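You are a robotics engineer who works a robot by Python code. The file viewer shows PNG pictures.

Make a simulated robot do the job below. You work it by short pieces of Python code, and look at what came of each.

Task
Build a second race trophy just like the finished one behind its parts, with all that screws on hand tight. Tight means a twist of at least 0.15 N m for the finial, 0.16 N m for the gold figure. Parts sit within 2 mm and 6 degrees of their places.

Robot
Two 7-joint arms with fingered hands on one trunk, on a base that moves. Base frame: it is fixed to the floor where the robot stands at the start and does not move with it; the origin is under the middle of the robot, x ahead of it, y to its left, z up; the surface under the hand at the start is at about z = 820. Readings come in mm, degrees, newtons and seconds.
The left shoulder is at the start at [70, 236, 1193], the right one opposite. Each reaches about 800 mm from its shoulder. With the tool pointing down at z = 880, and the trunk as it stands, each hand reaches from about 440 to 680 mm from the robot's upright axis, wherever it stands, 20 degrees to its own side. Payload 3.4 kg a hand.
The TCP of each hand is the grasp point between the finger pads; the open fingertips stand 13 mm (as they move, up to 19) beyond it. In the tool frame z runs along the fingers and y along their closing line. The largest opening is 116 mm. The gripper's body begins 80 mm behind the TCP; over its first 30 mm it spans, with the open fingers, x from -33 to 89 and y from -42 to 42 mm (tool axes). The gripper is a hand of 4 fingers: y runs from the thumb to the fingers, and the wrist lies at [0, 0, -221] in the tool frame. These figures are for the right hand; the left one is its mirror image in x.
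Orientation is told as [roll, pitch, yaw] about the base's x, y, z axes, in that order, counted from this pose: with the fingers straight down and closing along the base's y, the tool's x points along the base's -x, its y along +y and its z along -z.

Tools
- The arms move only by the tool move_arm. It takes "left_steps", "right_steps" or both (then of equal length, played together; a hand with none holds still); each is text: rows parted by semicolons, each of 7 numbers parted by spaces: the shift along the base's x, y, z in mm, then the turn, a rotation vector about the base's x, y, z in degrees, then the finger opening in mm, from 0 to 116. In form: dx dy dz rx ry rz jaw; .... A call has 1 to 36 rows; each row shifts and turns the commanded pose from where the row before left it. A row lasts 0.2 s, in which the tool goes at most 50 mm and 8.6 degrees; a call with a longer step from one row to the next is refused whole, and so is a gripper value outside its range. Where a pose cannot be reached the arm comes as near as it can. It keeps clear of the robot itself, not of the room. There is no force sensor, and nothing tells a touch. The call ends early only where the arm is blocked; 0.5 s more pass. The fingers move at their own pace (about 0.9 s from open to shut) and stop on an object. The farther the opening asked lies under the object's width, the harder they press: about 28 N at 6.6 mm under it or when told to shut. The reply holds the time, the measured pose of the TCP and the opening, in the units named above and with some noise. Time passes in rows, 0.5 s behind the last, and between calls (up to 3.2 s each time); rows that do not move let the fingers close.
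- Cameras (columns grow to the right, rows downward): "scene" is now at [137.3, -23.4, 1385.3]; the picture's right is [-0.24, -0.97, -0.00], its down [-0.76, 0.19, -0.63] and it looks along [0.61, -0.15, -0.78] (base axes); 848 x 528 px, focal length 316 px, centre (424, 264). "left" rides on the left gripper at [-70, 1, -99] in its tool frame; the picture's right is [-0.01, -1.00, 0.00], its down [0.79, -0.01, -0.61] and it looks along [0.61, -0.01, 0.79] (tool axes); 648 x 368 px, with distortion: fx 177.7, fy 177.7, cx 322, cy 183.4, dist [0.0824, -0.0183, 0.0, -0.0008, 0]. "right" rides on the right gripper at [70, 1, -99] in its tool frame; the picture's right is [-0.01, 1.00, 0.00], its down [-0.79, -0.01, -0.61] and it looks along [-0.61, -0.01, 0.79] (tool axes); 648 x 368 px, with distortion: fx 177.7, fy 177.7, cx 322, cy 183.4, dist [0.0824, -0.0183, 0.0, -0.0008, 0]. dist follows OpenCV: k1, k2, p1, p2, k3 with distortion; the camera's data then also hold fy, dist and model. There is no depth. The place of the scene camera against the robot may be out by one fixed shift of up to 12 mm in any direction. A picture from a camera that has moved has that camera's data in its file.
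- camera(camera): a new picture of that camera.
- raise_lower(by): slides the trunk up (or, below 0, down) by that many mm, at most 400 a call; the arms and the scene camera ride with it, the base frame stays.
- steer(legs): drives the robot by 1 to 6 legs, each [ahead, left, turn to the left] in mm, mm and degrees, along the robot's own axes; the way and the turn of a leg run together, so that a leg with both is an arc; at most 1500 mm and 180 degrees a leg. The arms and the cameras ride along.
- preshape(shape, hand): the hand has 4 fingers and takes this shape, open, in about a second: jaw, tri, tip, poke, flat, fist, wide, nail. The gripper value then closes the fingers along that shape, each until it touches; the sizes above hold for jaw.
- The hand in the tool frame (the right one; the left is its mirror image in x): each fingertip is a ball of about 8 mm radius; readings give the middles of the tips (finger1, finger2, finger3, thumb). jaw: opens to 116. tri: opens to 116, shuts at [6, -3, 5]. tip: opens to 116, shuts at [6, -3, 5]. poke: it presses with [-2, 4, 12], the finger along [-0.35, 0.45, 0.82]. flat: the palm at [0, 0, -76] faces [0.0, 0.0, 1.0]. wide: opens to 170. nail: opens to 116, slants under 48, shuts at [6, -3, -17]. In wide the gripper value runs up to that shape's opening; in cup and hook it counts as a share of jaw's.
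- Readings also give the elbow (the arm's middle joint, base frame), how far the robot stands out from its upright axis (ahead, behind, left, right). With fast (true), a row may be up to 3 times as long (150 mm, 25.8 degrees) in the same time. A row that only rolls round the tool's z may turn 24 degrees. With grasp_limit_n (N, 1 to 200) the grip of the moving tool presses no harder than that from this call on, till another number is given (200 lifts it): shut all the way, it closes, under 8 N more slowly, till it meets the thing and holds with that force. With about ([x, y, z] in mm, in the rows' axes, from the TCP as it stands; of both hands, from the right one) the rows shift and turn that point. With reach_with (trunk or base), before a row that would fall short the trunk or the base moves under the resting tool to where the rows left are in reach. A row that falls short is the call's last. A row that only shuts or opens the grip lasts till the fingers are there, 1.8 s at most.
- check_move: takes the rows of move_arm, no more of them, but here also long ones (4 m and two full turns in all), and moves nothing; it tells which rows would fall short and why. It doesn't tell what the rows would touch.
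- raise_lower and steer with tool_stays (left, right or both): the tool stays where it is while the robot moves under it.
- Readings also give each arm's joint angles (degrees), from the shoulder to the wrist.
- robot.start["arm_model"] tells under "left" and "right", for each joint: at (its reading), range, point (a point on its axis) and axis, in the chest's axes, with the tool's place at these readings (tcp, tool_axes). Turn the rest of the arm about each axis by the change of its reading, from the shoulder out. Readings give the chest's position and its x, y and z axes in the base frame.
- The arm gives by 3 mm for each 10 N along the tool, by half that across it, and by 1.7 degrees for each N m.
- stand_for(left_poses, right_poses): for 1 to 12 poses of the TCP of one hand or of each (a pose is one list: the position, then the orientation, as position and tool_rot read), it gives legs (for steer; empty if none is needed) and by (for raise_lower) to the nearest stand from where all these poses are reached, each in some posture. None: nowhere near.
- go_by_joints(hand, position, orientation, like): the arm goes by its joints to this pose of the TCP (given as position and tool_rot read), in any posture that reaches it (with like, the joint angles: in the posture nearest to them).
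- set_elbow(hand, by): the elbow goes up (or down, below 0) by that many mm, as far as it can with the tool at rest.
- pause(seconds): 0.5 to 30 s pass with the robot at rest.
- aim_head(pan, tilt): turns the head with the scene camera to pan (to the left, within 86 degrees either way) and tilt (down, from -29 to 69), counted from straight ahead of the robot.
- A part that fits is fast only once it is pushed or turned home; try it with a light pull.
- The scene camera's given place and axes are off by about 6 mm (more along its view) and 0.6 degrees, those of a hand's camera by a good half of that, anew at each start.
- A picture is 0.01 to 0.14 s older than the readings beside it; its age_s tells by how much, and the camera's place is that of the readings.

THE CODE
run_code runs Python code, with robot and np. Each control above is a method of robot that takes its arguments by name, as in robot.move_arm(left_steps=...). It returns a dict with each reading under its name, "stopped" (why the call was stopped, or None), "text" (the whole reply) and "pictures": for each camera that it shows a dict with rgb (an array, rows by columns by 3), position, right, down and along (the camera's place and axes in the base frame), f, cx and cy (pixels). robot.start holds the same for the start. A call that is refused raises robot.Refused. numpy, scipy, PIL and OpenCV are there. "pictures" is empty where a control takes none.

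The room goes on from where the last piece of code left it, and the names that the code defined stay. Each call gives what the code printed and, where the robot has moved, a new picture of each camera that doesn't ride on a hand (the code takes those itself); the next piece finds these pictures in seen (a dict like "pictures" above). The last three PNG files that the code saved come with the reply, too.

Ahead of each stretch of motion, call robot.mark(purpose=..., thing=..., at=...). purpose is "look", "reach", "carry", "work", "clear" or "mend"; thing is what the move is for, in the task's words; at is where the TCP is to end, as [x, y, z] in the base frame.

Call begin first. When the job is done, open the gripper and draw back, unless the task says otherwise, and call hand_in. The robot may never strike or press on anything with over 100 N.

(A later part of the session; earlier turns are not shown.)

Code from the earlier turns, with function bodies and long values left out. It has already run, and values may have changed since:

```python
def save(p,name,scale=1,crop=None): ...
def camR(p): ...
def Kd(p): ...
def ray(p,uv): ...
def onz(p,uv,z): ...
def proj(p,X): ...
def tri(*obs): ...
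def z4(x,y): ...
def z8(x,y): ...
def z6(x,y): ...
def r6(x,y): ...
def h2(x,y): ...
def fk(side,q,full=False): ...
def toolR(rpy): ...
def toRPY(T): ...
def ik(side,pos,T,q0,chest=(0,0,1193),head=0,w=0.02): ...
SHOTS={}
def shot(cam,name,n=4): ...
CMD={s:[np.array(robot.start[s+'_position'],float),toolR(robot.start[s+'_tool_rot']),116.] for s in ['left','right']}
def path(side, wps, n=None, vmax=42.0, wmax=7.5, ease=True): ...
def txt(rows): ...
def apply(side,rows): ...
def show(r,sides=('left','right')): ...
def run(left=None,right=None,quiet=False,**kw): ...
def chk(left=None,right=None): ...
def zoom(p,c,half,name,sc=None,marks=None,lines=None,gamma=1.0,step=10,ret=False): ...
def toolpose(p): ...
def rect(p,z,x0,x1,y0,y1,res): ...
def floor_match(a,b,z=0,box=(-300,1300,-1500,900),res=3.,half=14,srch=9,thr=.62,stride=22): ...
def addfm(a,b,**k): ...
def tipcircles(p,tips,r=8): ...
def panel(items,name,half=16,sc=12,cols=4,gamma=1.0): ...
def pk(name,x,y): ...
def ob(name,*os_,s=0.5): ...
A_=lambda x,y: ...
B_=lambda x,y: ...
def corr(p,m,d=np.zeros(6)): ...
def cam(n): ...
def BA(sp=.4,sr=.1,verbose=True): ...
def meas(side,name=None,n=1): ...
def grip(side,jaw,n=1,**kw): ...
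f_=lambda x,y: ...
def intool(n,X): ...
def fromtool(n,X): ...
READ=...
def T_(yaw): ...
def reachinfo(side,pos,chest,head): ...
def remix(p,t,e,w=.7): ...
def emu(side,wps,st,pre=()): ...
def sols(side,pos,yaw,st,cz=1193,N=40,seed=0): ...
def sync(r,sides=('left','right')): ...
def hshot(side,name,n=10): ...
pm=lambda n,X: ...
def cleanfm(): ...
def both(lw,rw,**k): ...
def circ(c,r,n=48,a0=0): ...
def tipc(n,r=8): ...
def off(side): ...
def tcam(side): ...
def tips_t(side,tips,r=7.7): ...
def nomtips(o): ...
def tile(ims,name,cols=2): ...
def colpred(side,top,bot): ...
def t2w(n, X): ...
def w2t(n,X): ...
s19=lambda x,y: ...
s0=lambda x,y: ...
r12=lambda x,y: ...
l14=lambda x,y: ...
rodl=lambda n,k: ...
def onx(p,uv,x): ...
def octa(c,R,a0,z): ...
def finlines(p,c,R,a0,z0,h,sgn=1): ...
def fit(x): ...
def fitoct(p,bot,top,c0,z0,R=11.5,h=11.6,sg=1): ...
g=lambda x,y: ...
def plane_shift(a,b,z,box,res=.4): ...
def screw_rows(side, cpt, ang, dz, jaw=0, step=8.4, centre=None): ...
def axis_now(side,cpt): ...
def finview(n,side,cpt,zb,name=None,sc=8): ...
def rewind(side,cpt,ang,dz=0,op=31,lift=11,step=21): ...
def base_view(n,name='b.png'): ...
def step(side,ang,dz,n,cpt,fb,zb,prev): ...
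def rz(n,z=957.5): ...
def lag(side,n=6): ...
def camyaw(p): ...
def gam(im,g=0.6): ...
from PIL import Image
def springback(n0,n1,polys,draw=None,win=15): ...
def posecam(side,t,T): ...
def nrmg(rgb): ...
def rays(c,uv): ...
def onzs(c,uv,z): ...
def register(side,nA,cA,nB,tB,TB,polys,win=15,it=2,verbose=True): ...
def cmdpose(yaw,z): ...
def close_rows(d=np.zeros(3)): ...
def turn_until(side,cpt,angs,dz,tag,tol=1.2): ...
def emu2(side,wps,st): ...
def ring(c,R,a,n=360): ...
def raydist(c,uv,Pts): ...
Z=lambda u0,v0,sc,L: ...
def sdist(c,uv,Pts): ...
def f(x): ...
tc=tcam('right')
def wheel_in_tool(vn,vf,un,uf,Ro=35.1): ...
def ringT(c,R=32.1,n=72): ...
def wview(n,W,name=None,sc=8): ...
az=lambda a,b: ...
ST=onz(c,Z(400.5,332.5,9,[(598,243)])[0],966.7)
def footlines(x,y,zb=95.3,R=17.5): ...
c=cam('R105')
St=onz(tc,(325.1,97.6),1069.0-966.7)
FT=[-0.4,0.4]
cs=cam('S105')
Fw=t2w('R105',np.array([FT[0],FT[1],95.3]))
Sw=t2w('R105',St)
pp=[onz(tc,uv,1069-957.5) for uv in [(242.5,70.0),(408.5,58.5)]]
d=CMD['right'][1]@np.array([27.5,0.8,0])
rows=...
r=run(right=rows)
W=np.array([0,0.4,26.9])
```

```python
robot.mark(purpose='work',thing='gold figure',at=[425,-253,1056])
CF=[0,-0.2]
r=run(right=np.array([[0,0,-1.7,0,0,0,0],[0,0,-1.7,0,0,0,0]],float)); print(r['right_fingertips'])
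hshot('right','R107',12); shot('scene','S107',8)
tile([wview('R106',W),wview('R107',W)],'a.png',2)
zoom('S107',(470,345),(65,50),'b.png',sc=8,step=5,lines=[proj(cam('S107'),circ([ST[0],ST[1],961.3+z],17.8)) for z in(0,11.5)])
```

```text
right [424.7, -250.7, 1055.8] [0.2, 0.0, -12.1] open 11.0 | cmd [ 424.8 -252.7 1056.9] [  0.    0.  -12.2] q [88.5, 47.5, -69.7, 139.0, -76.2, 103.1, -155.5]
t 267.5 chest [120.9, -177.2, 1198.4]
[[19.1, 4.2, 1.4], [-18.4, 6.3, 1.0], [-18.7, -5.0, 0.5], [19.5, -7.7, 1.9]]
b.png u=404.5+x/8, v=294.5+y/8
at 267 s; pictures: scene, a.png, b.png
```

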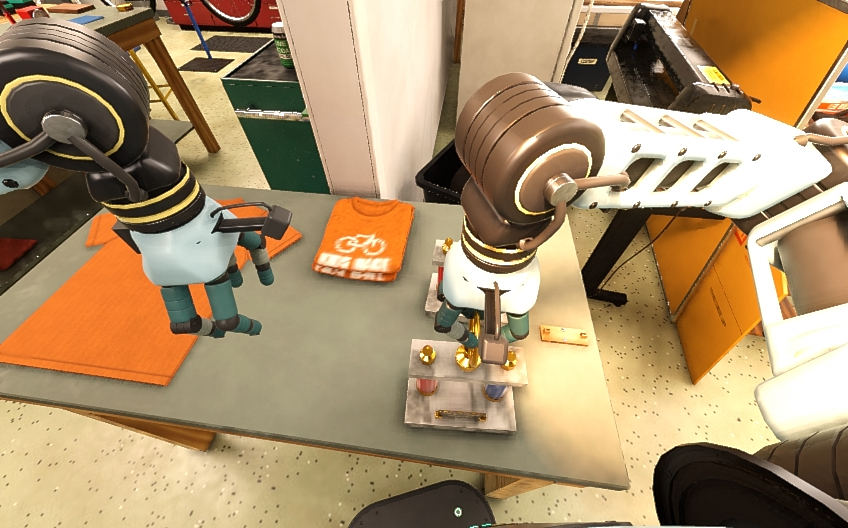

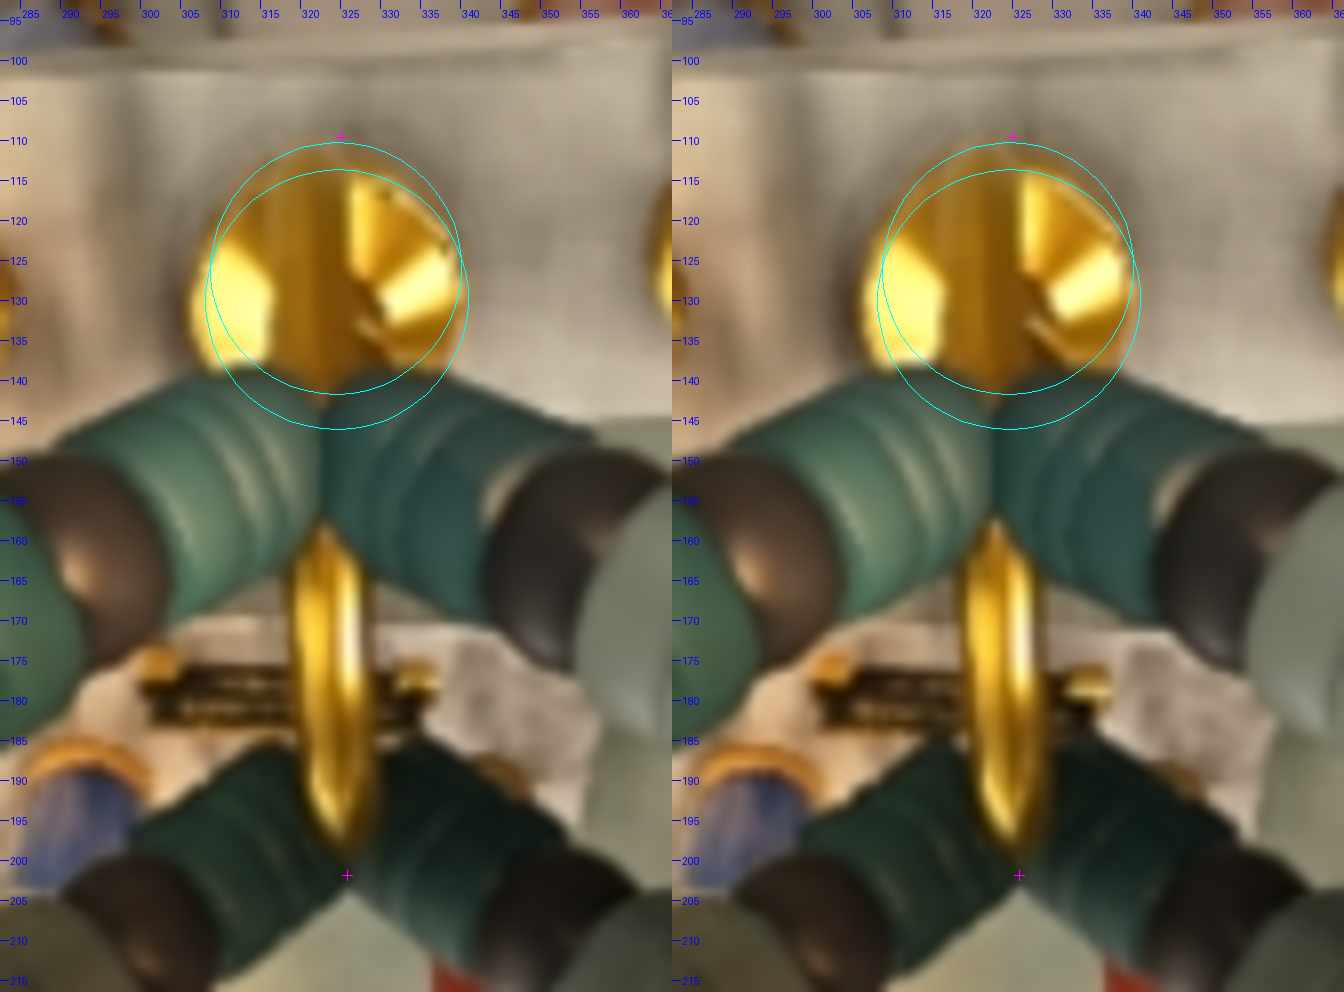

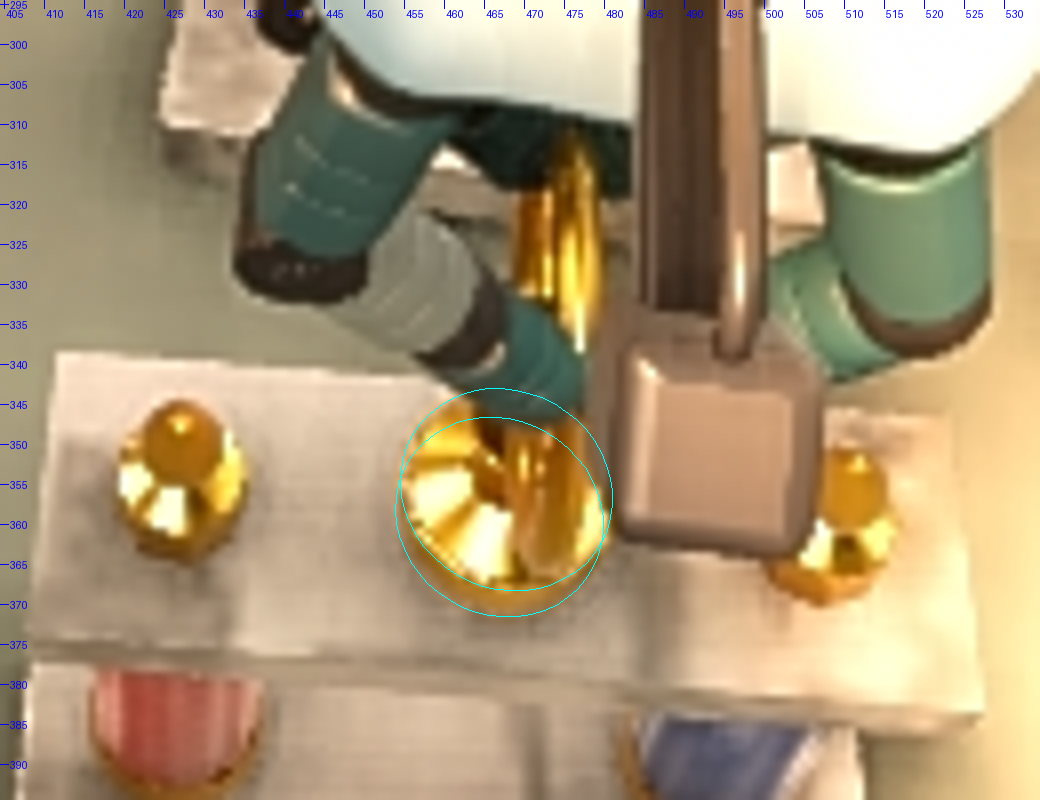

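```python
polF=[([(10,10),(120,10),(150,120),(60,170),(10,120)],0),([(255,50),(390,40),(385,85),(262,92)],846),([(205,152),(255,152),(255,166),(205,170)],826),([(470,215),(640,90),(640,200),(540,240)],822),([(242,100),(290,98),(292,148),(255,148)],968),([(362,92),(405,90),(398,146),(362,146)],968)]
springback('R106','R107',polF)
polF5=[([(10,10),(120,10),(150,120),(60,170),(10,120)],0),([(255,25),(390,15),(385,55),(262,62)],846),([(205,140),(255,140),(255,158),(205,158)],826),([(470,215),(640,90),(640,200),(540,240)],822),([(238,66),(290,66),(292,122),(255,126)],968),([(365,56),(412,54),(400,120),(365,120)],968)]
c5=posecam('right',np.array(READ['R105'][0]),toolR(READ['R105'][1]))
for k in ['R106','R107']:
    x=register('right','R105',c5,k,np.array(READ[k][0]),toolR(READ[k][1]),polF5); print(np.array(READ[k][0])+x[:3])
```

```text
n [79 27  5  6 11 10] shift [0.58, -0.25, -2.5] turn [0.027, 0.012, -0.029] sd [0.081, 0.063, 0.15, 0.007, 0.019, 0.014] rms 0.269
R106 n [76, 16, 0, 7, 1, 2] shift [0.03, -0.23, 0.69] turn [0.075, -0.049, -0.003] sd [0.268, 0.019] rms 0.29
[ 425.4 -251.7 1060.2]
R107 n [76, 16, 0, 7, 1, 3] shift [1.45, -1.29, 1.88] turn [0.004, -0.004, -0.024] sd [0.298, 0.028] rms 0.405
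[ 426.1 -252.  1057.7]
at 267 s; pictures: none, as the robot has not moved
```

```python
rows=np.vstack([[[0,0,-1.0,0,0,0,0]],screw_rows('right',CF,-160,-0.45,step=10)])
r=run(right=rows,fast=True); print(r['right_fingertips'])
hshot('right','R108',12); shot('scene','S108',8); TOT=160
tile([wview('R107',W),wview('R108',W)],'a.png',2)
def fview(n,z,name='b.png'): zoom(n,(468,368),(72,70),name,sc=7,step=10,lines=[proj(cam(n),circ([ST[0],ST[1],z+h],17.8)) for h in(0,11.5)])
fview('S108',961.3)
```

```text
right [426.1, -253.6, 1056.5] [-0.3, 0.4, -171.8] open 10.5 | cmd [ 424.7 -253.1 1055.4] [   0.     0.  -172.2] q [97.4, 49.9, -79.6, 139.8, -75.0, 96.3, 2.5]
t 271.4 chest [123.1, -177.6, 1206.2]
[[19.1, 4.2, 1.4], [-18.4, 6.3, 1.0], [-18.7, -5.0, 0.5], [19.2, -7.5, 2.1]]
b.png u=395.5+x/7, v=297.5+y/7
at 271 s; pictures: scene, a.png, b.png
```

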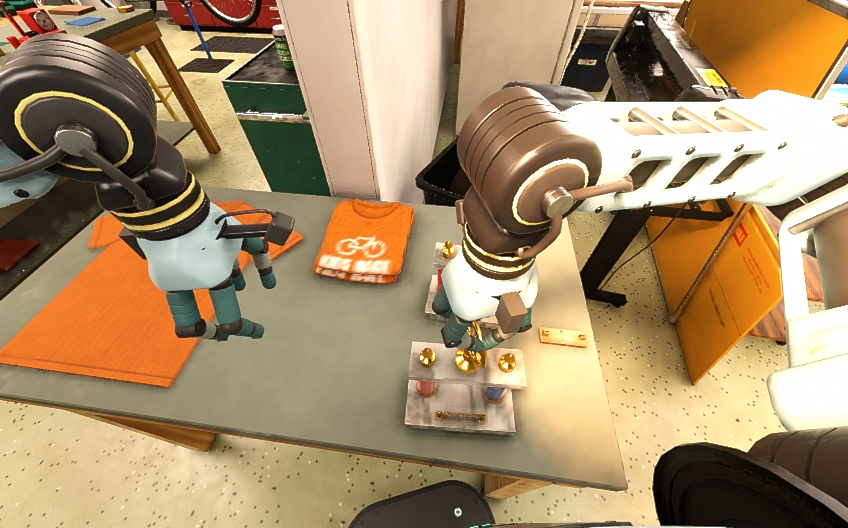

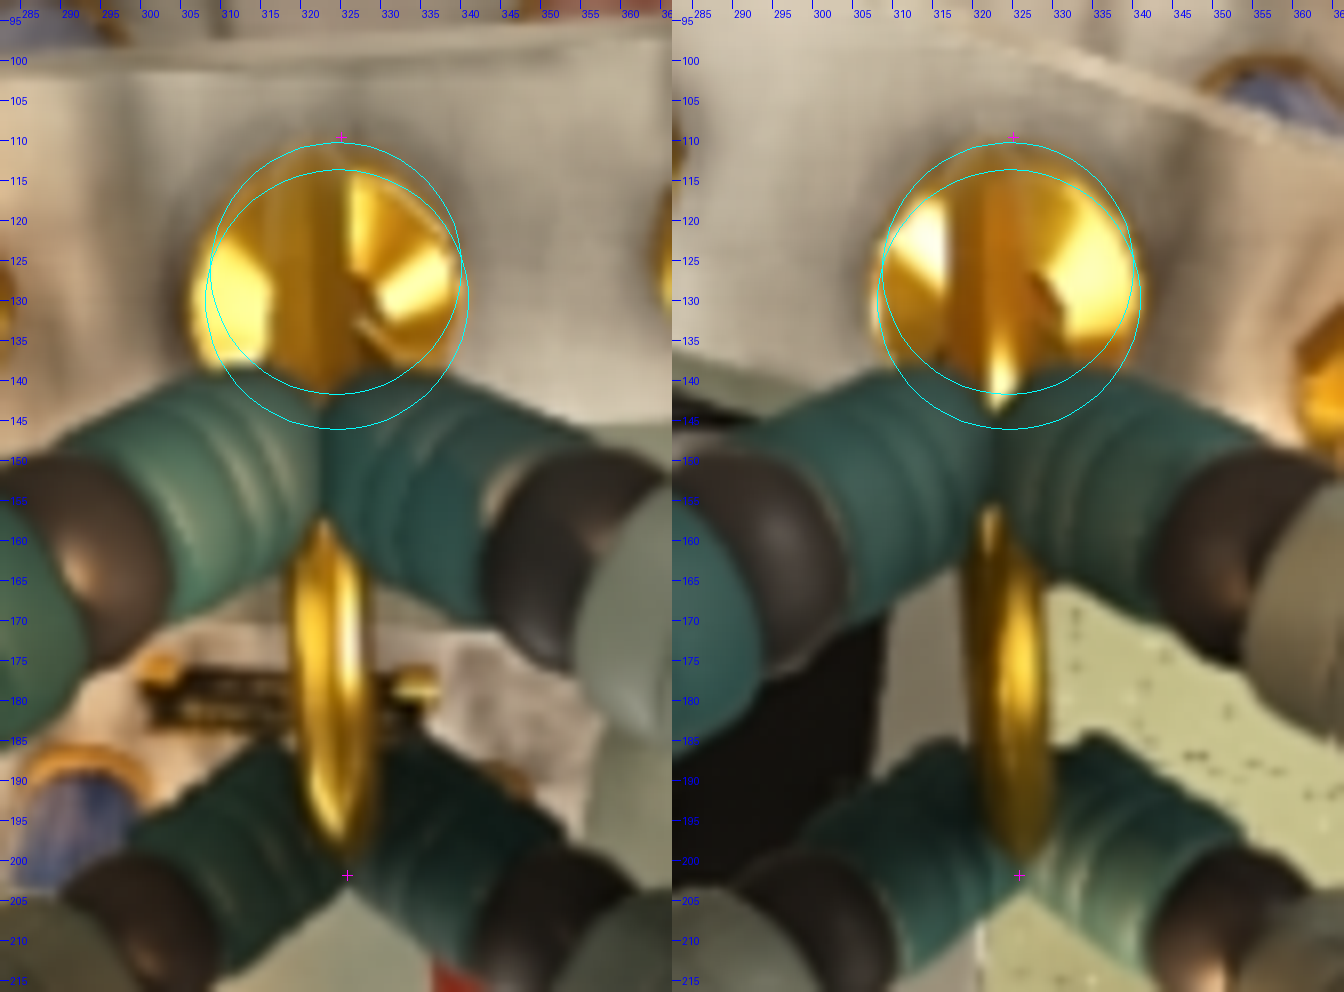

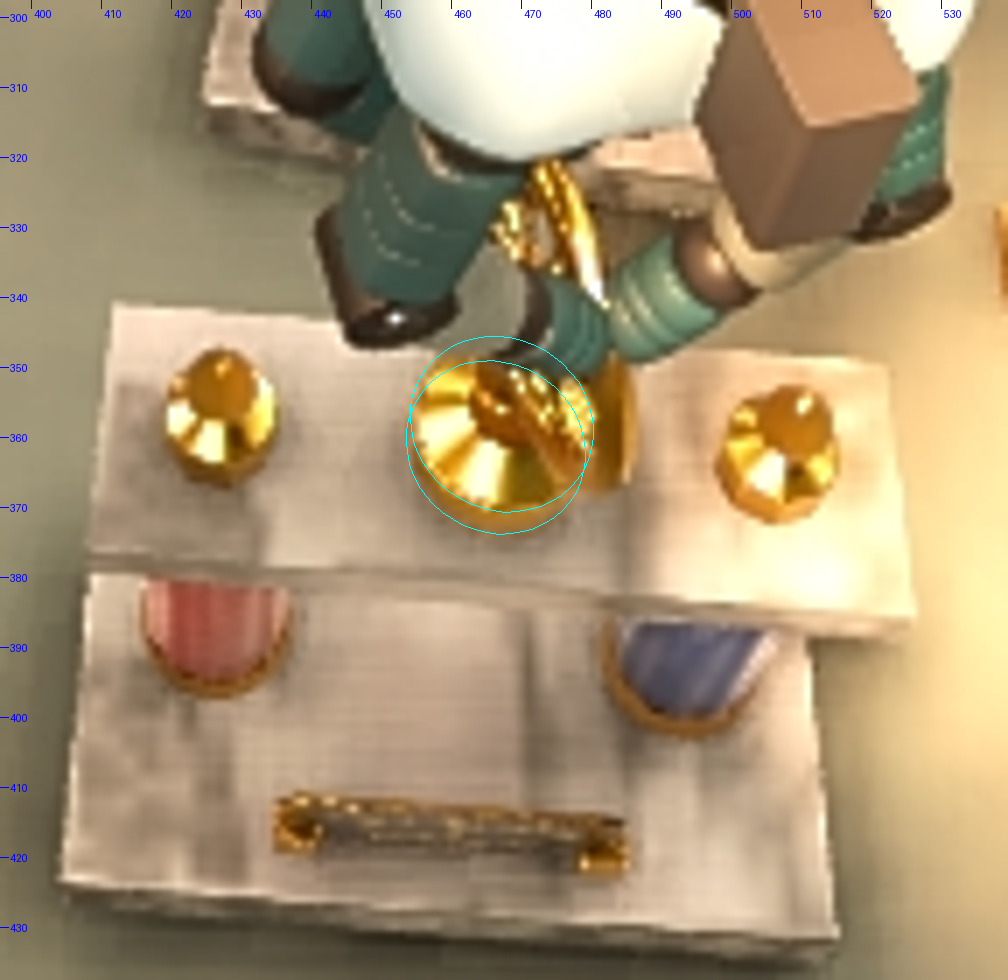

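```python
r=run(right=screw_rows('right',CF,-160,-0.45,step=10),fast=True); print(r['right_fingertips']); TOT+=160
hshot('right','R109',12); shot('scene','S109',8)
print(r["right joints allow a turn about the tool's z of"])
chk(right=np.vstack([[[0,0,15,0,0,0,45]],[[0,0,0,0,0,20,45]]*18]))
tile([wview('R108',W),wview('R109',W)],'a.png',2); fview('S109',960.8)
```

```text
right [424.5, -252.1, 1056.3] [-0.4, 0.0, 28.0] open 10.5 | cmd [ 424.6 -252.7 1055. ] [ 0.   0.  27.8] q [110.2, 49.6, -90.7, 139.3, -70.6, 90.1, 160.9]
t 275.1 chest [121.1, -176.8, 1201.3]
[[19.1, 4.2, 1.4], [-18.4, 6.3, 1.0], [-19.3, -6.2, 0.9], [19.2, -7.8, 2.0]]
[10.0, -330.0]
right hand would fall short: row 19 (row 19: joint 6, 7 at its end (1 is at the shoulder); short by 1.0 mm and 20.0 degrees; another posture of the arm reaches the last pose; with reach_with the robot looks for a place from which the rows are in reach)
right fingertips at the last pose, as now bent (base frame): [[406.0, -258.0, 1069.0], [439.0, -238.0, 1069.0], [444.0, -249.0, 1069.0], [412.0, -268.0, 1068.0]]
b.png u=395.5+x/7, v=297.5+y/7
at 275 s; pictures: scene, a.png, b.png
```

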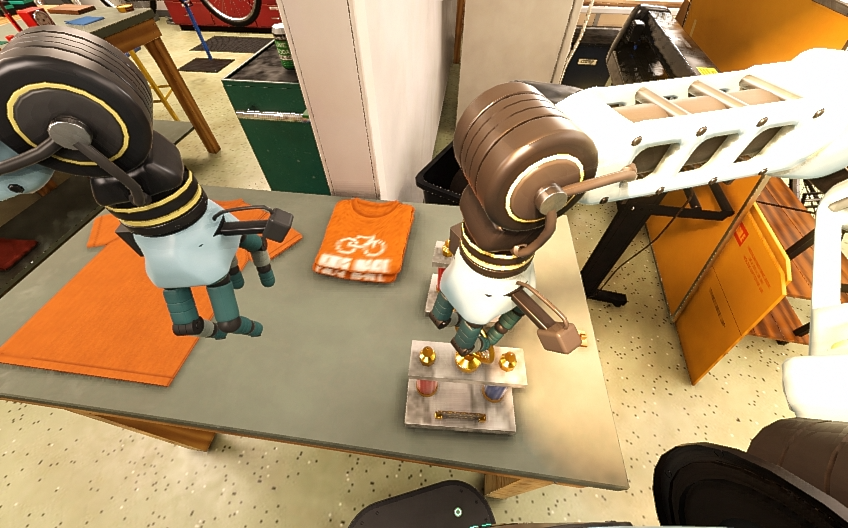

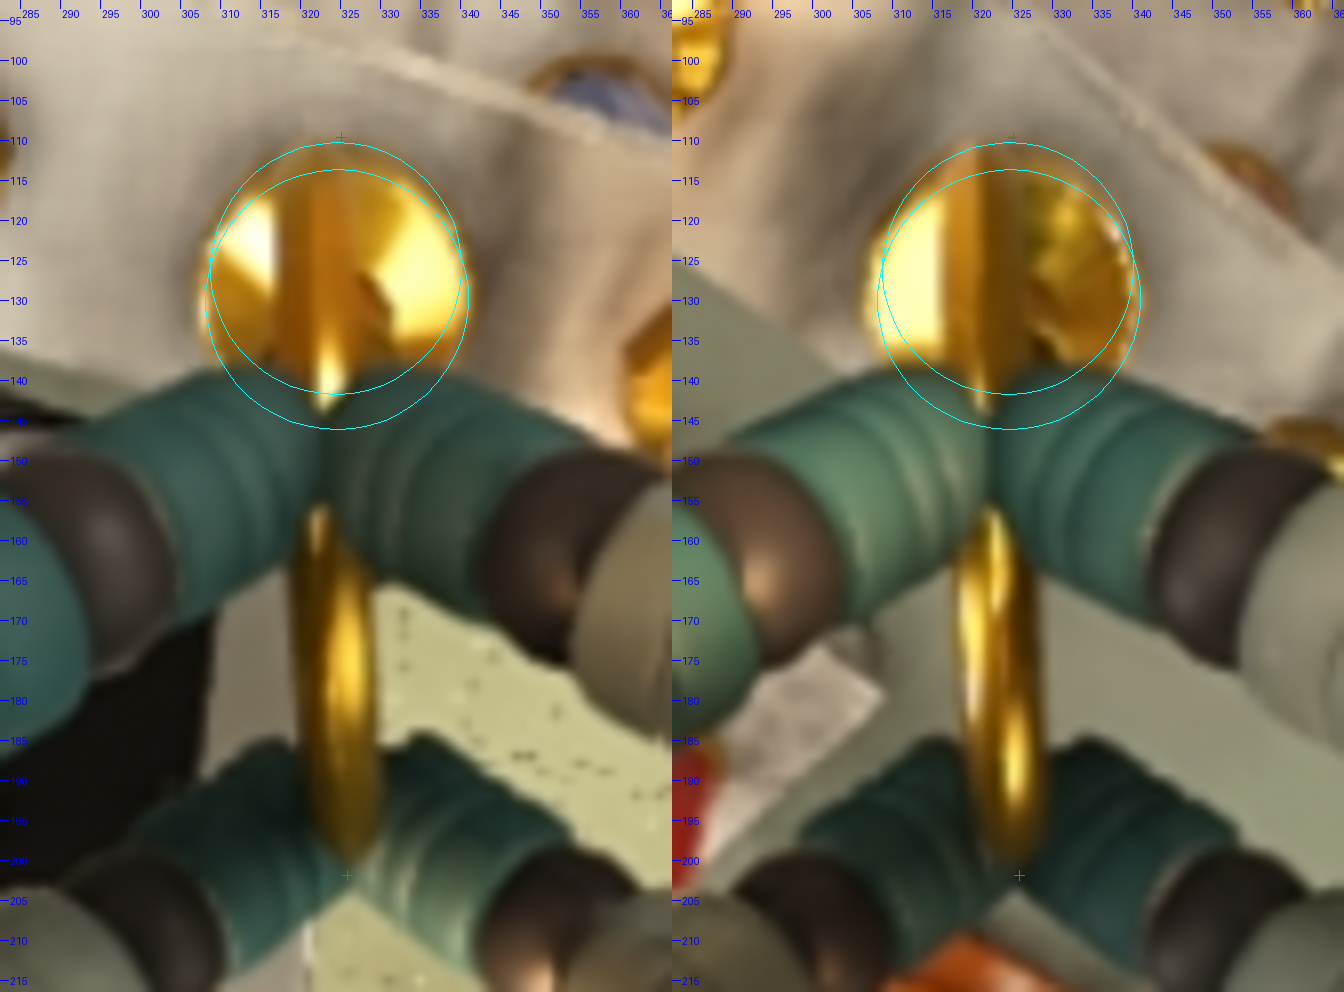

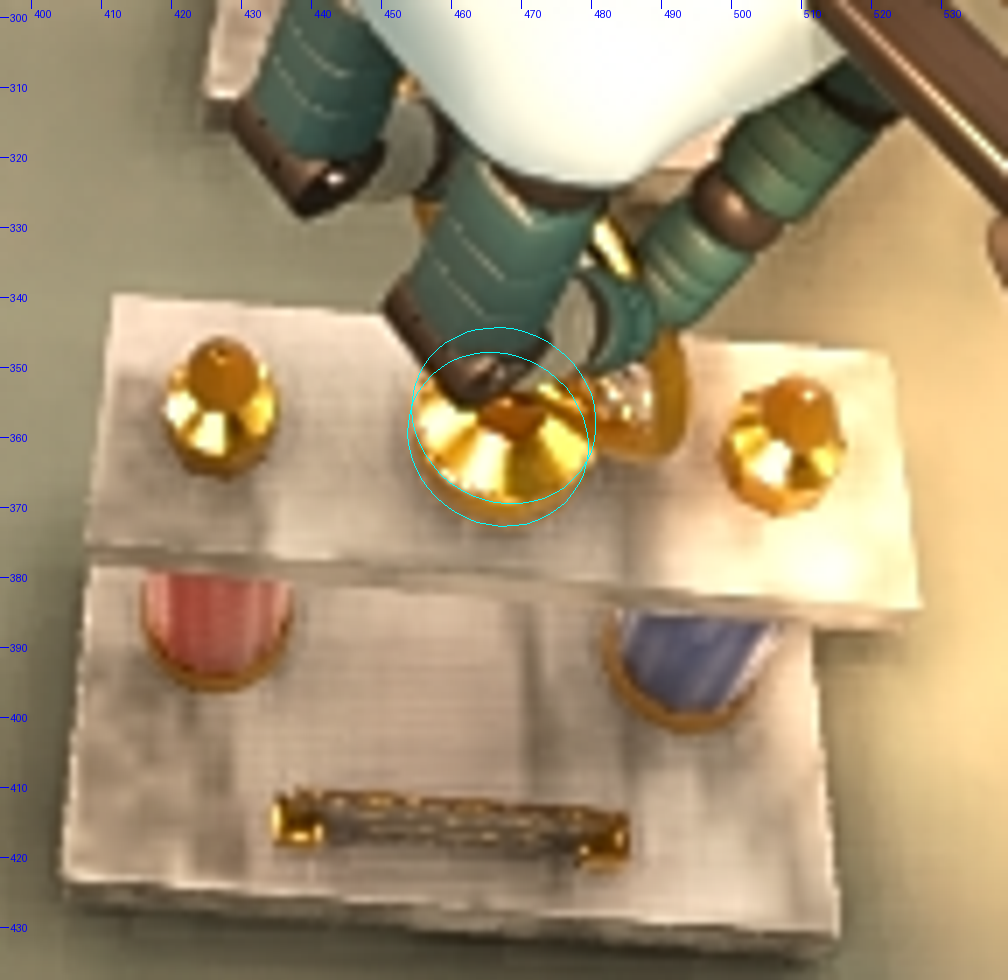

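```python
def rew180(dxyz=np.zeros(3),ang=180,op=46,lift=14):
    rows=screw_rows('right',CF,ang,0,jaw=op,step=22.6)
    rows[0,2]+=lift*.6; rows[-1,2]-=lift*.55; rows[-1,6]=op-6
    return np.vstack([[[0,0,0,0,0,0,30],[0,0,lift*.4,0,0,0,op]],rows,[np.r_[np.array(dxyz)+[0,0,-lift*.45],0,0,0,22]]])
r=run(right=rew180(),fast=True)
hshot('right','R110',12); shot('scene','S110',8)
tile([wview('R102',W),wview('R110',W)],'a.png',2); fview('S110',960.8)
```

```text
right [426.0, -254.2, 1053.7] [0.1, -0.1, -152.1] open 22.7 | cmd [ 424.8 -253.1 1055. ] [   0.     0.  -152.2] q [94.6, 49.2, -76.9, 139.5, -75.3, 98.4, -16.7]
t 278.7 chest [120.6, -177.0, 1202.5]
b.png u=395.5+x/7, v=297.5+y/7
at 279 s; pictures: scene, a.png, b.png
```

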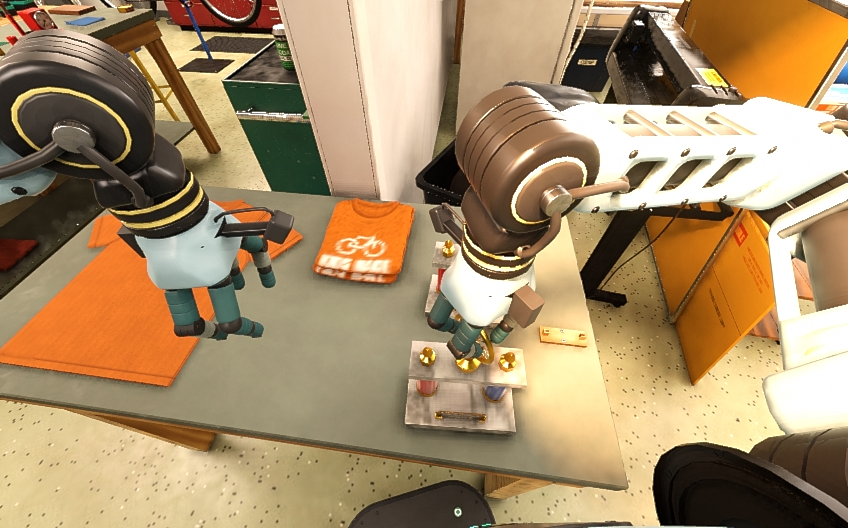

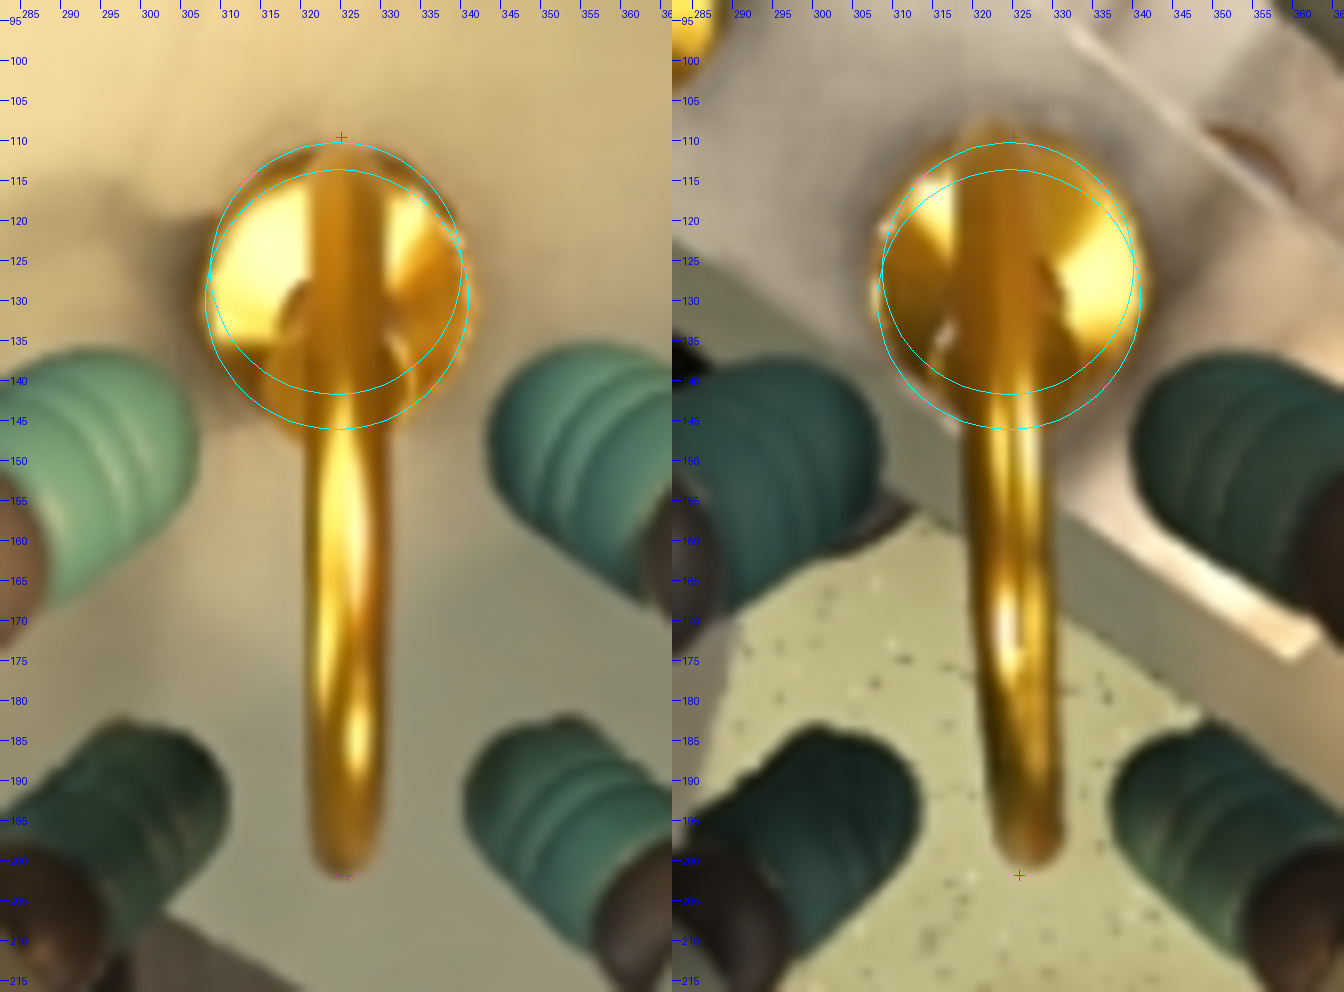

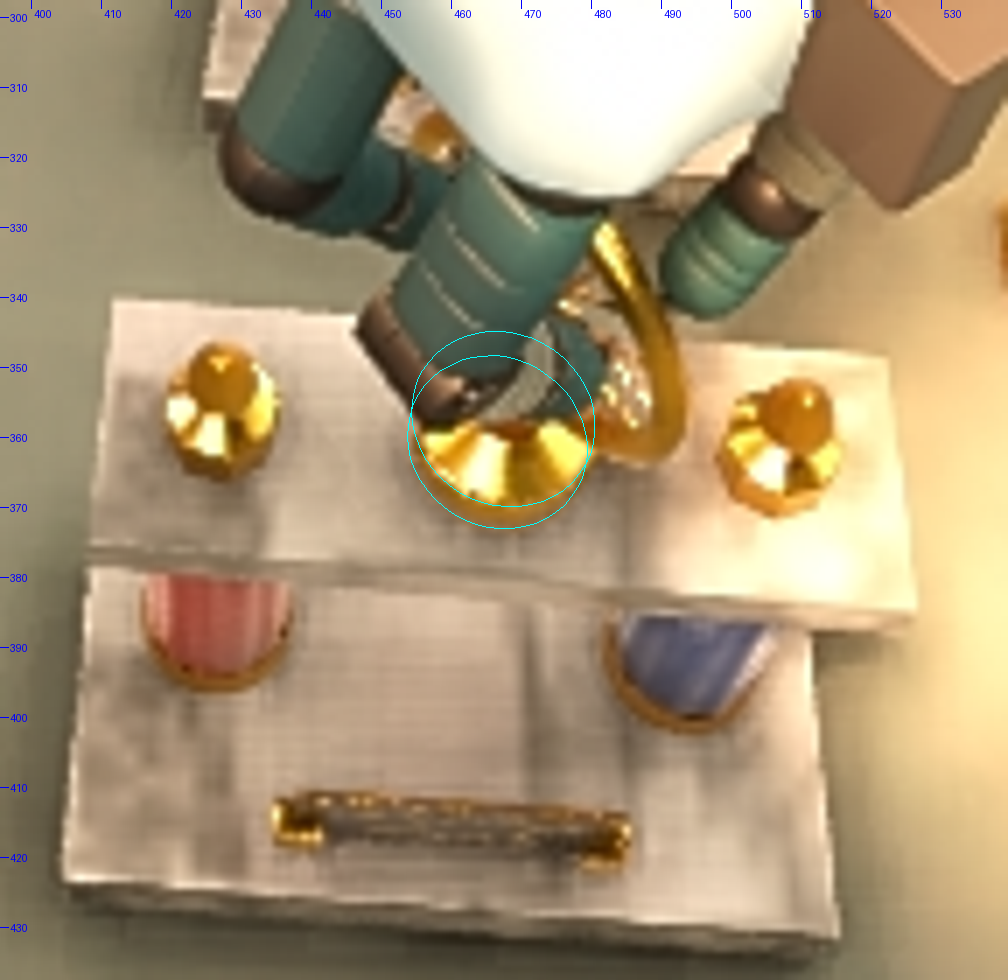

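```python
print(wheel_in_tool(107.0,200.9,323.0,326.3).round(2))
def close_w(d=np.zeros(3)): return np.array([np.r_[d,0,0,0,14],[0,0,0,0,0,0,7],[0,0,0,0,0,0,0]],float)
d=CMD['right'][1]@np.array([1.5,0,-0.6])
r=run(right=close_w(d),quiet=True); print(r['right_fingertips'])
r=run(right=screw_rows('right',CF,-180,-0.5,step=12),fast=True); print(r['right_fingertips']); TOT+=180
hshot('right','R111',8)
r=run(right=rew180(),fast=True)
hshot('right','R112',14); shot('scene','S112',8)
tile([wview('R111',W),wview('R112',W)],'a.png',2); fview('S112',960.3); print(TOT)
Image.fromarray(SHOTS['R112']['rgb']).resize((648*2,368*2),Image.BICUBIC).save('c.png')
```

```text
[ 2.1 -0.2 25.8]
[[19.0, 7.1, 0.8], [-18.4, 9.2, 2.6], [-19.7, -8.0, 1.6], [18.0, -9.7, 0.7]]
right [426.9, -251.3, 1054.5] [0.0, 0.0, 28.1] open 15.8 | cmd [ 425.9 -252.  1055.1] [ 0.   0.  27.8] q [106.2, 50.0, -88.5, 139.3, -72.8, 91.1, 161.1]
t 283.3 chest [121.5, -177.0, 1206.6]
[[19.0, 7.1, 0.8], [-18.4, 9.2, 2.6], [-19.7, -8.0, 1.6], [18.0, -10.8, 1.4]]
right [427.0, -253.2, 1055.7] [-0.2, -0.2, -151.8] open 22.1 | cmd [ 426.1 -252.4 1055.1] [   0.     0.  -152.2] q [90.5, 48.9, -74.3, 139.6, -77.3, 100.0, -16.8]
t 286.8 chest [121.1, -176.0, 1207.9]
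b.png u=395.5+x/7, v=297.5+y/7
500
at 287 s; pictures: scene, a.png, b.png, c.png
```

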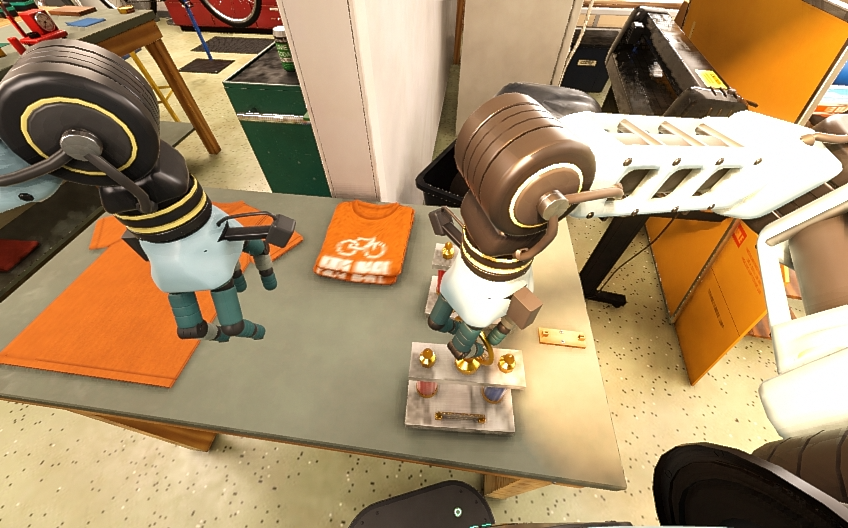

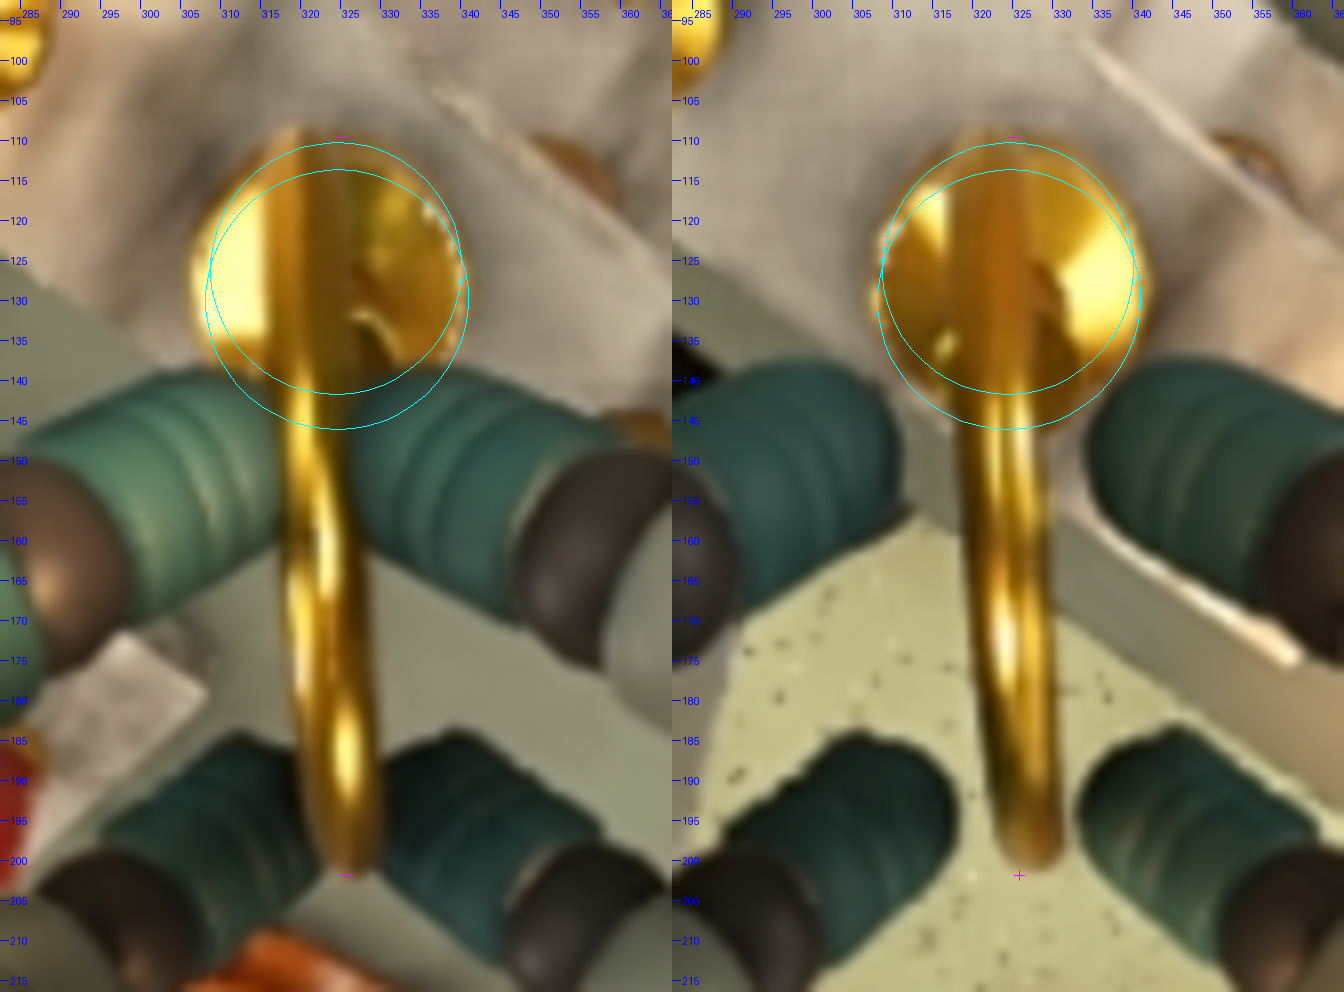

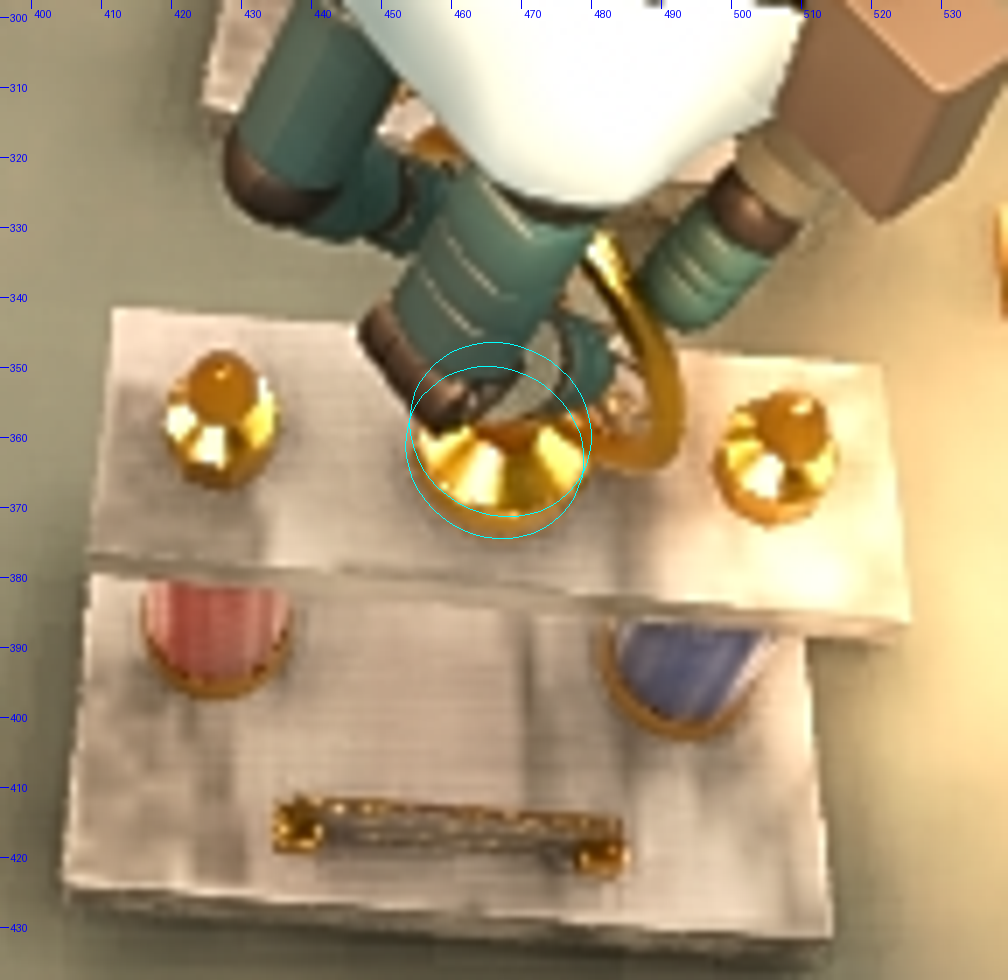

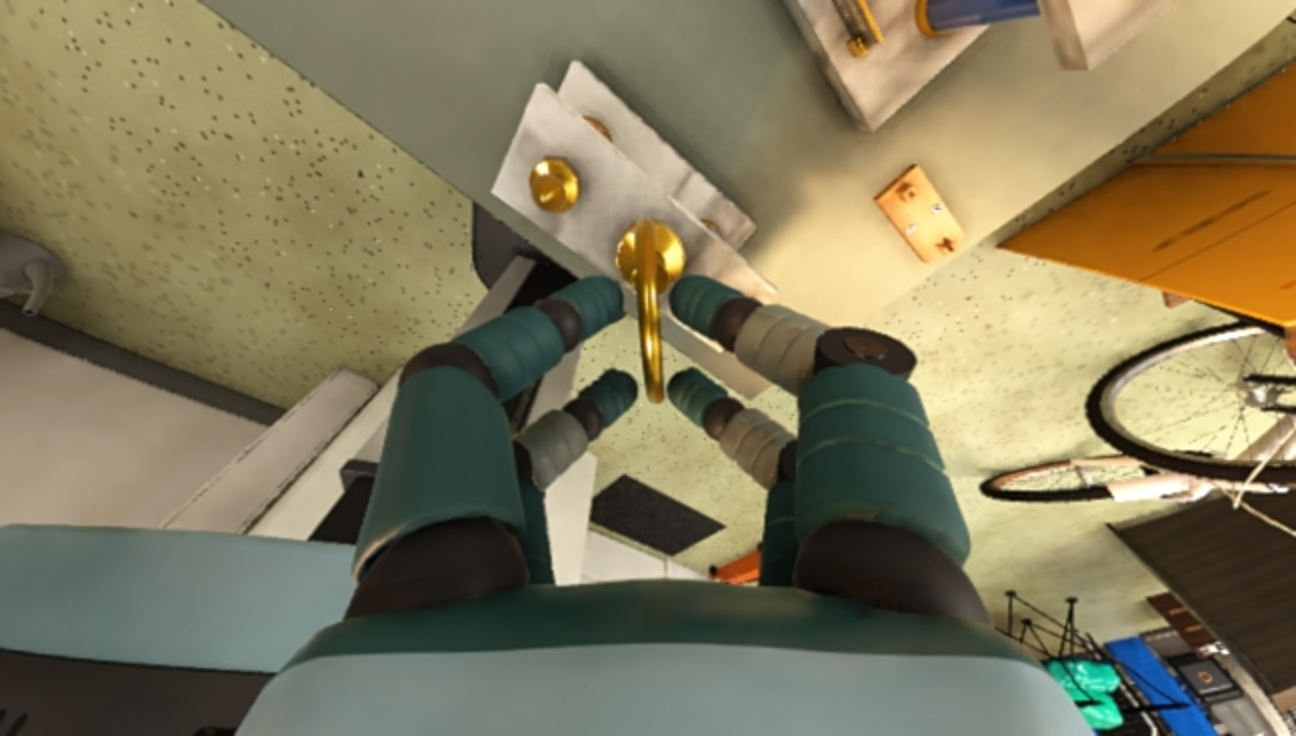

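```python
def cycle(n,d=np.zeros(3),ang=180):
    global TOT
    r=run(right=close_w(d),quiet=True); print(r['right_fingertips'])
    r=run(right=screw_rows('right',CF,-ang,-0.5,step=12),fast=True); print(r['right_fingertips']); TOT+=ang
    hshot('right','R%d'%n,8)
    rows=rew180(); rows[-1,6]=27
    r=run(right=rows,fast=True)
    hshot('right','R%d'%(n+1),14); shot('scene','S%d'%(n+1),8)
    tile([wview('R%d'%n,W),wview('R%d'%(n+1),W)],'a.png',2); fview('S%d'%(n+1),959.5); print(TOT)
cycle(113,CMD['right'][1]@np.array([0.4,0,0]))
```

```text
[[19.0, 8.1, 2.2], [-19.0, 8.5, 3.1], [-18.2, -8.1, 3.5], [17.4, -10.5, 2.0]]
right [425.6, -253.3, 1054.7] [0.2, 0.2, 27.6] open 10.6 | cmd [ 426.3 -251.8 1054.6] [ 0.   0.  27.8] q [103.5, 50.0, -85.6, 139.1, -73.0, 92.9, 161.7]
t 291.9 chest [121.5, -176.8, 1204.0]
[[19.0, 8.1, 2.2], [-19.0, 8.5, 3.1], [-18.2, -8.1, 3.5], [17.6, -10.1, 3.3]]
right [427.3, -252.1, 1055.1] [-0.3, -0.1, -152.1] open 25.7 | cmd [ 426.5 -252.2 1054.6] [   0.     0.  -152.2] q [90.9, 49.0, -74.0, 139.3, -76.9, 100.0, -16.8]
t 295.4 chest [121.3, -178.0, 1205.4]
b.png u=395.5+x/7, v=297.5+y/7
680
at 295 s; pictures: scene, a.png, b.png
```

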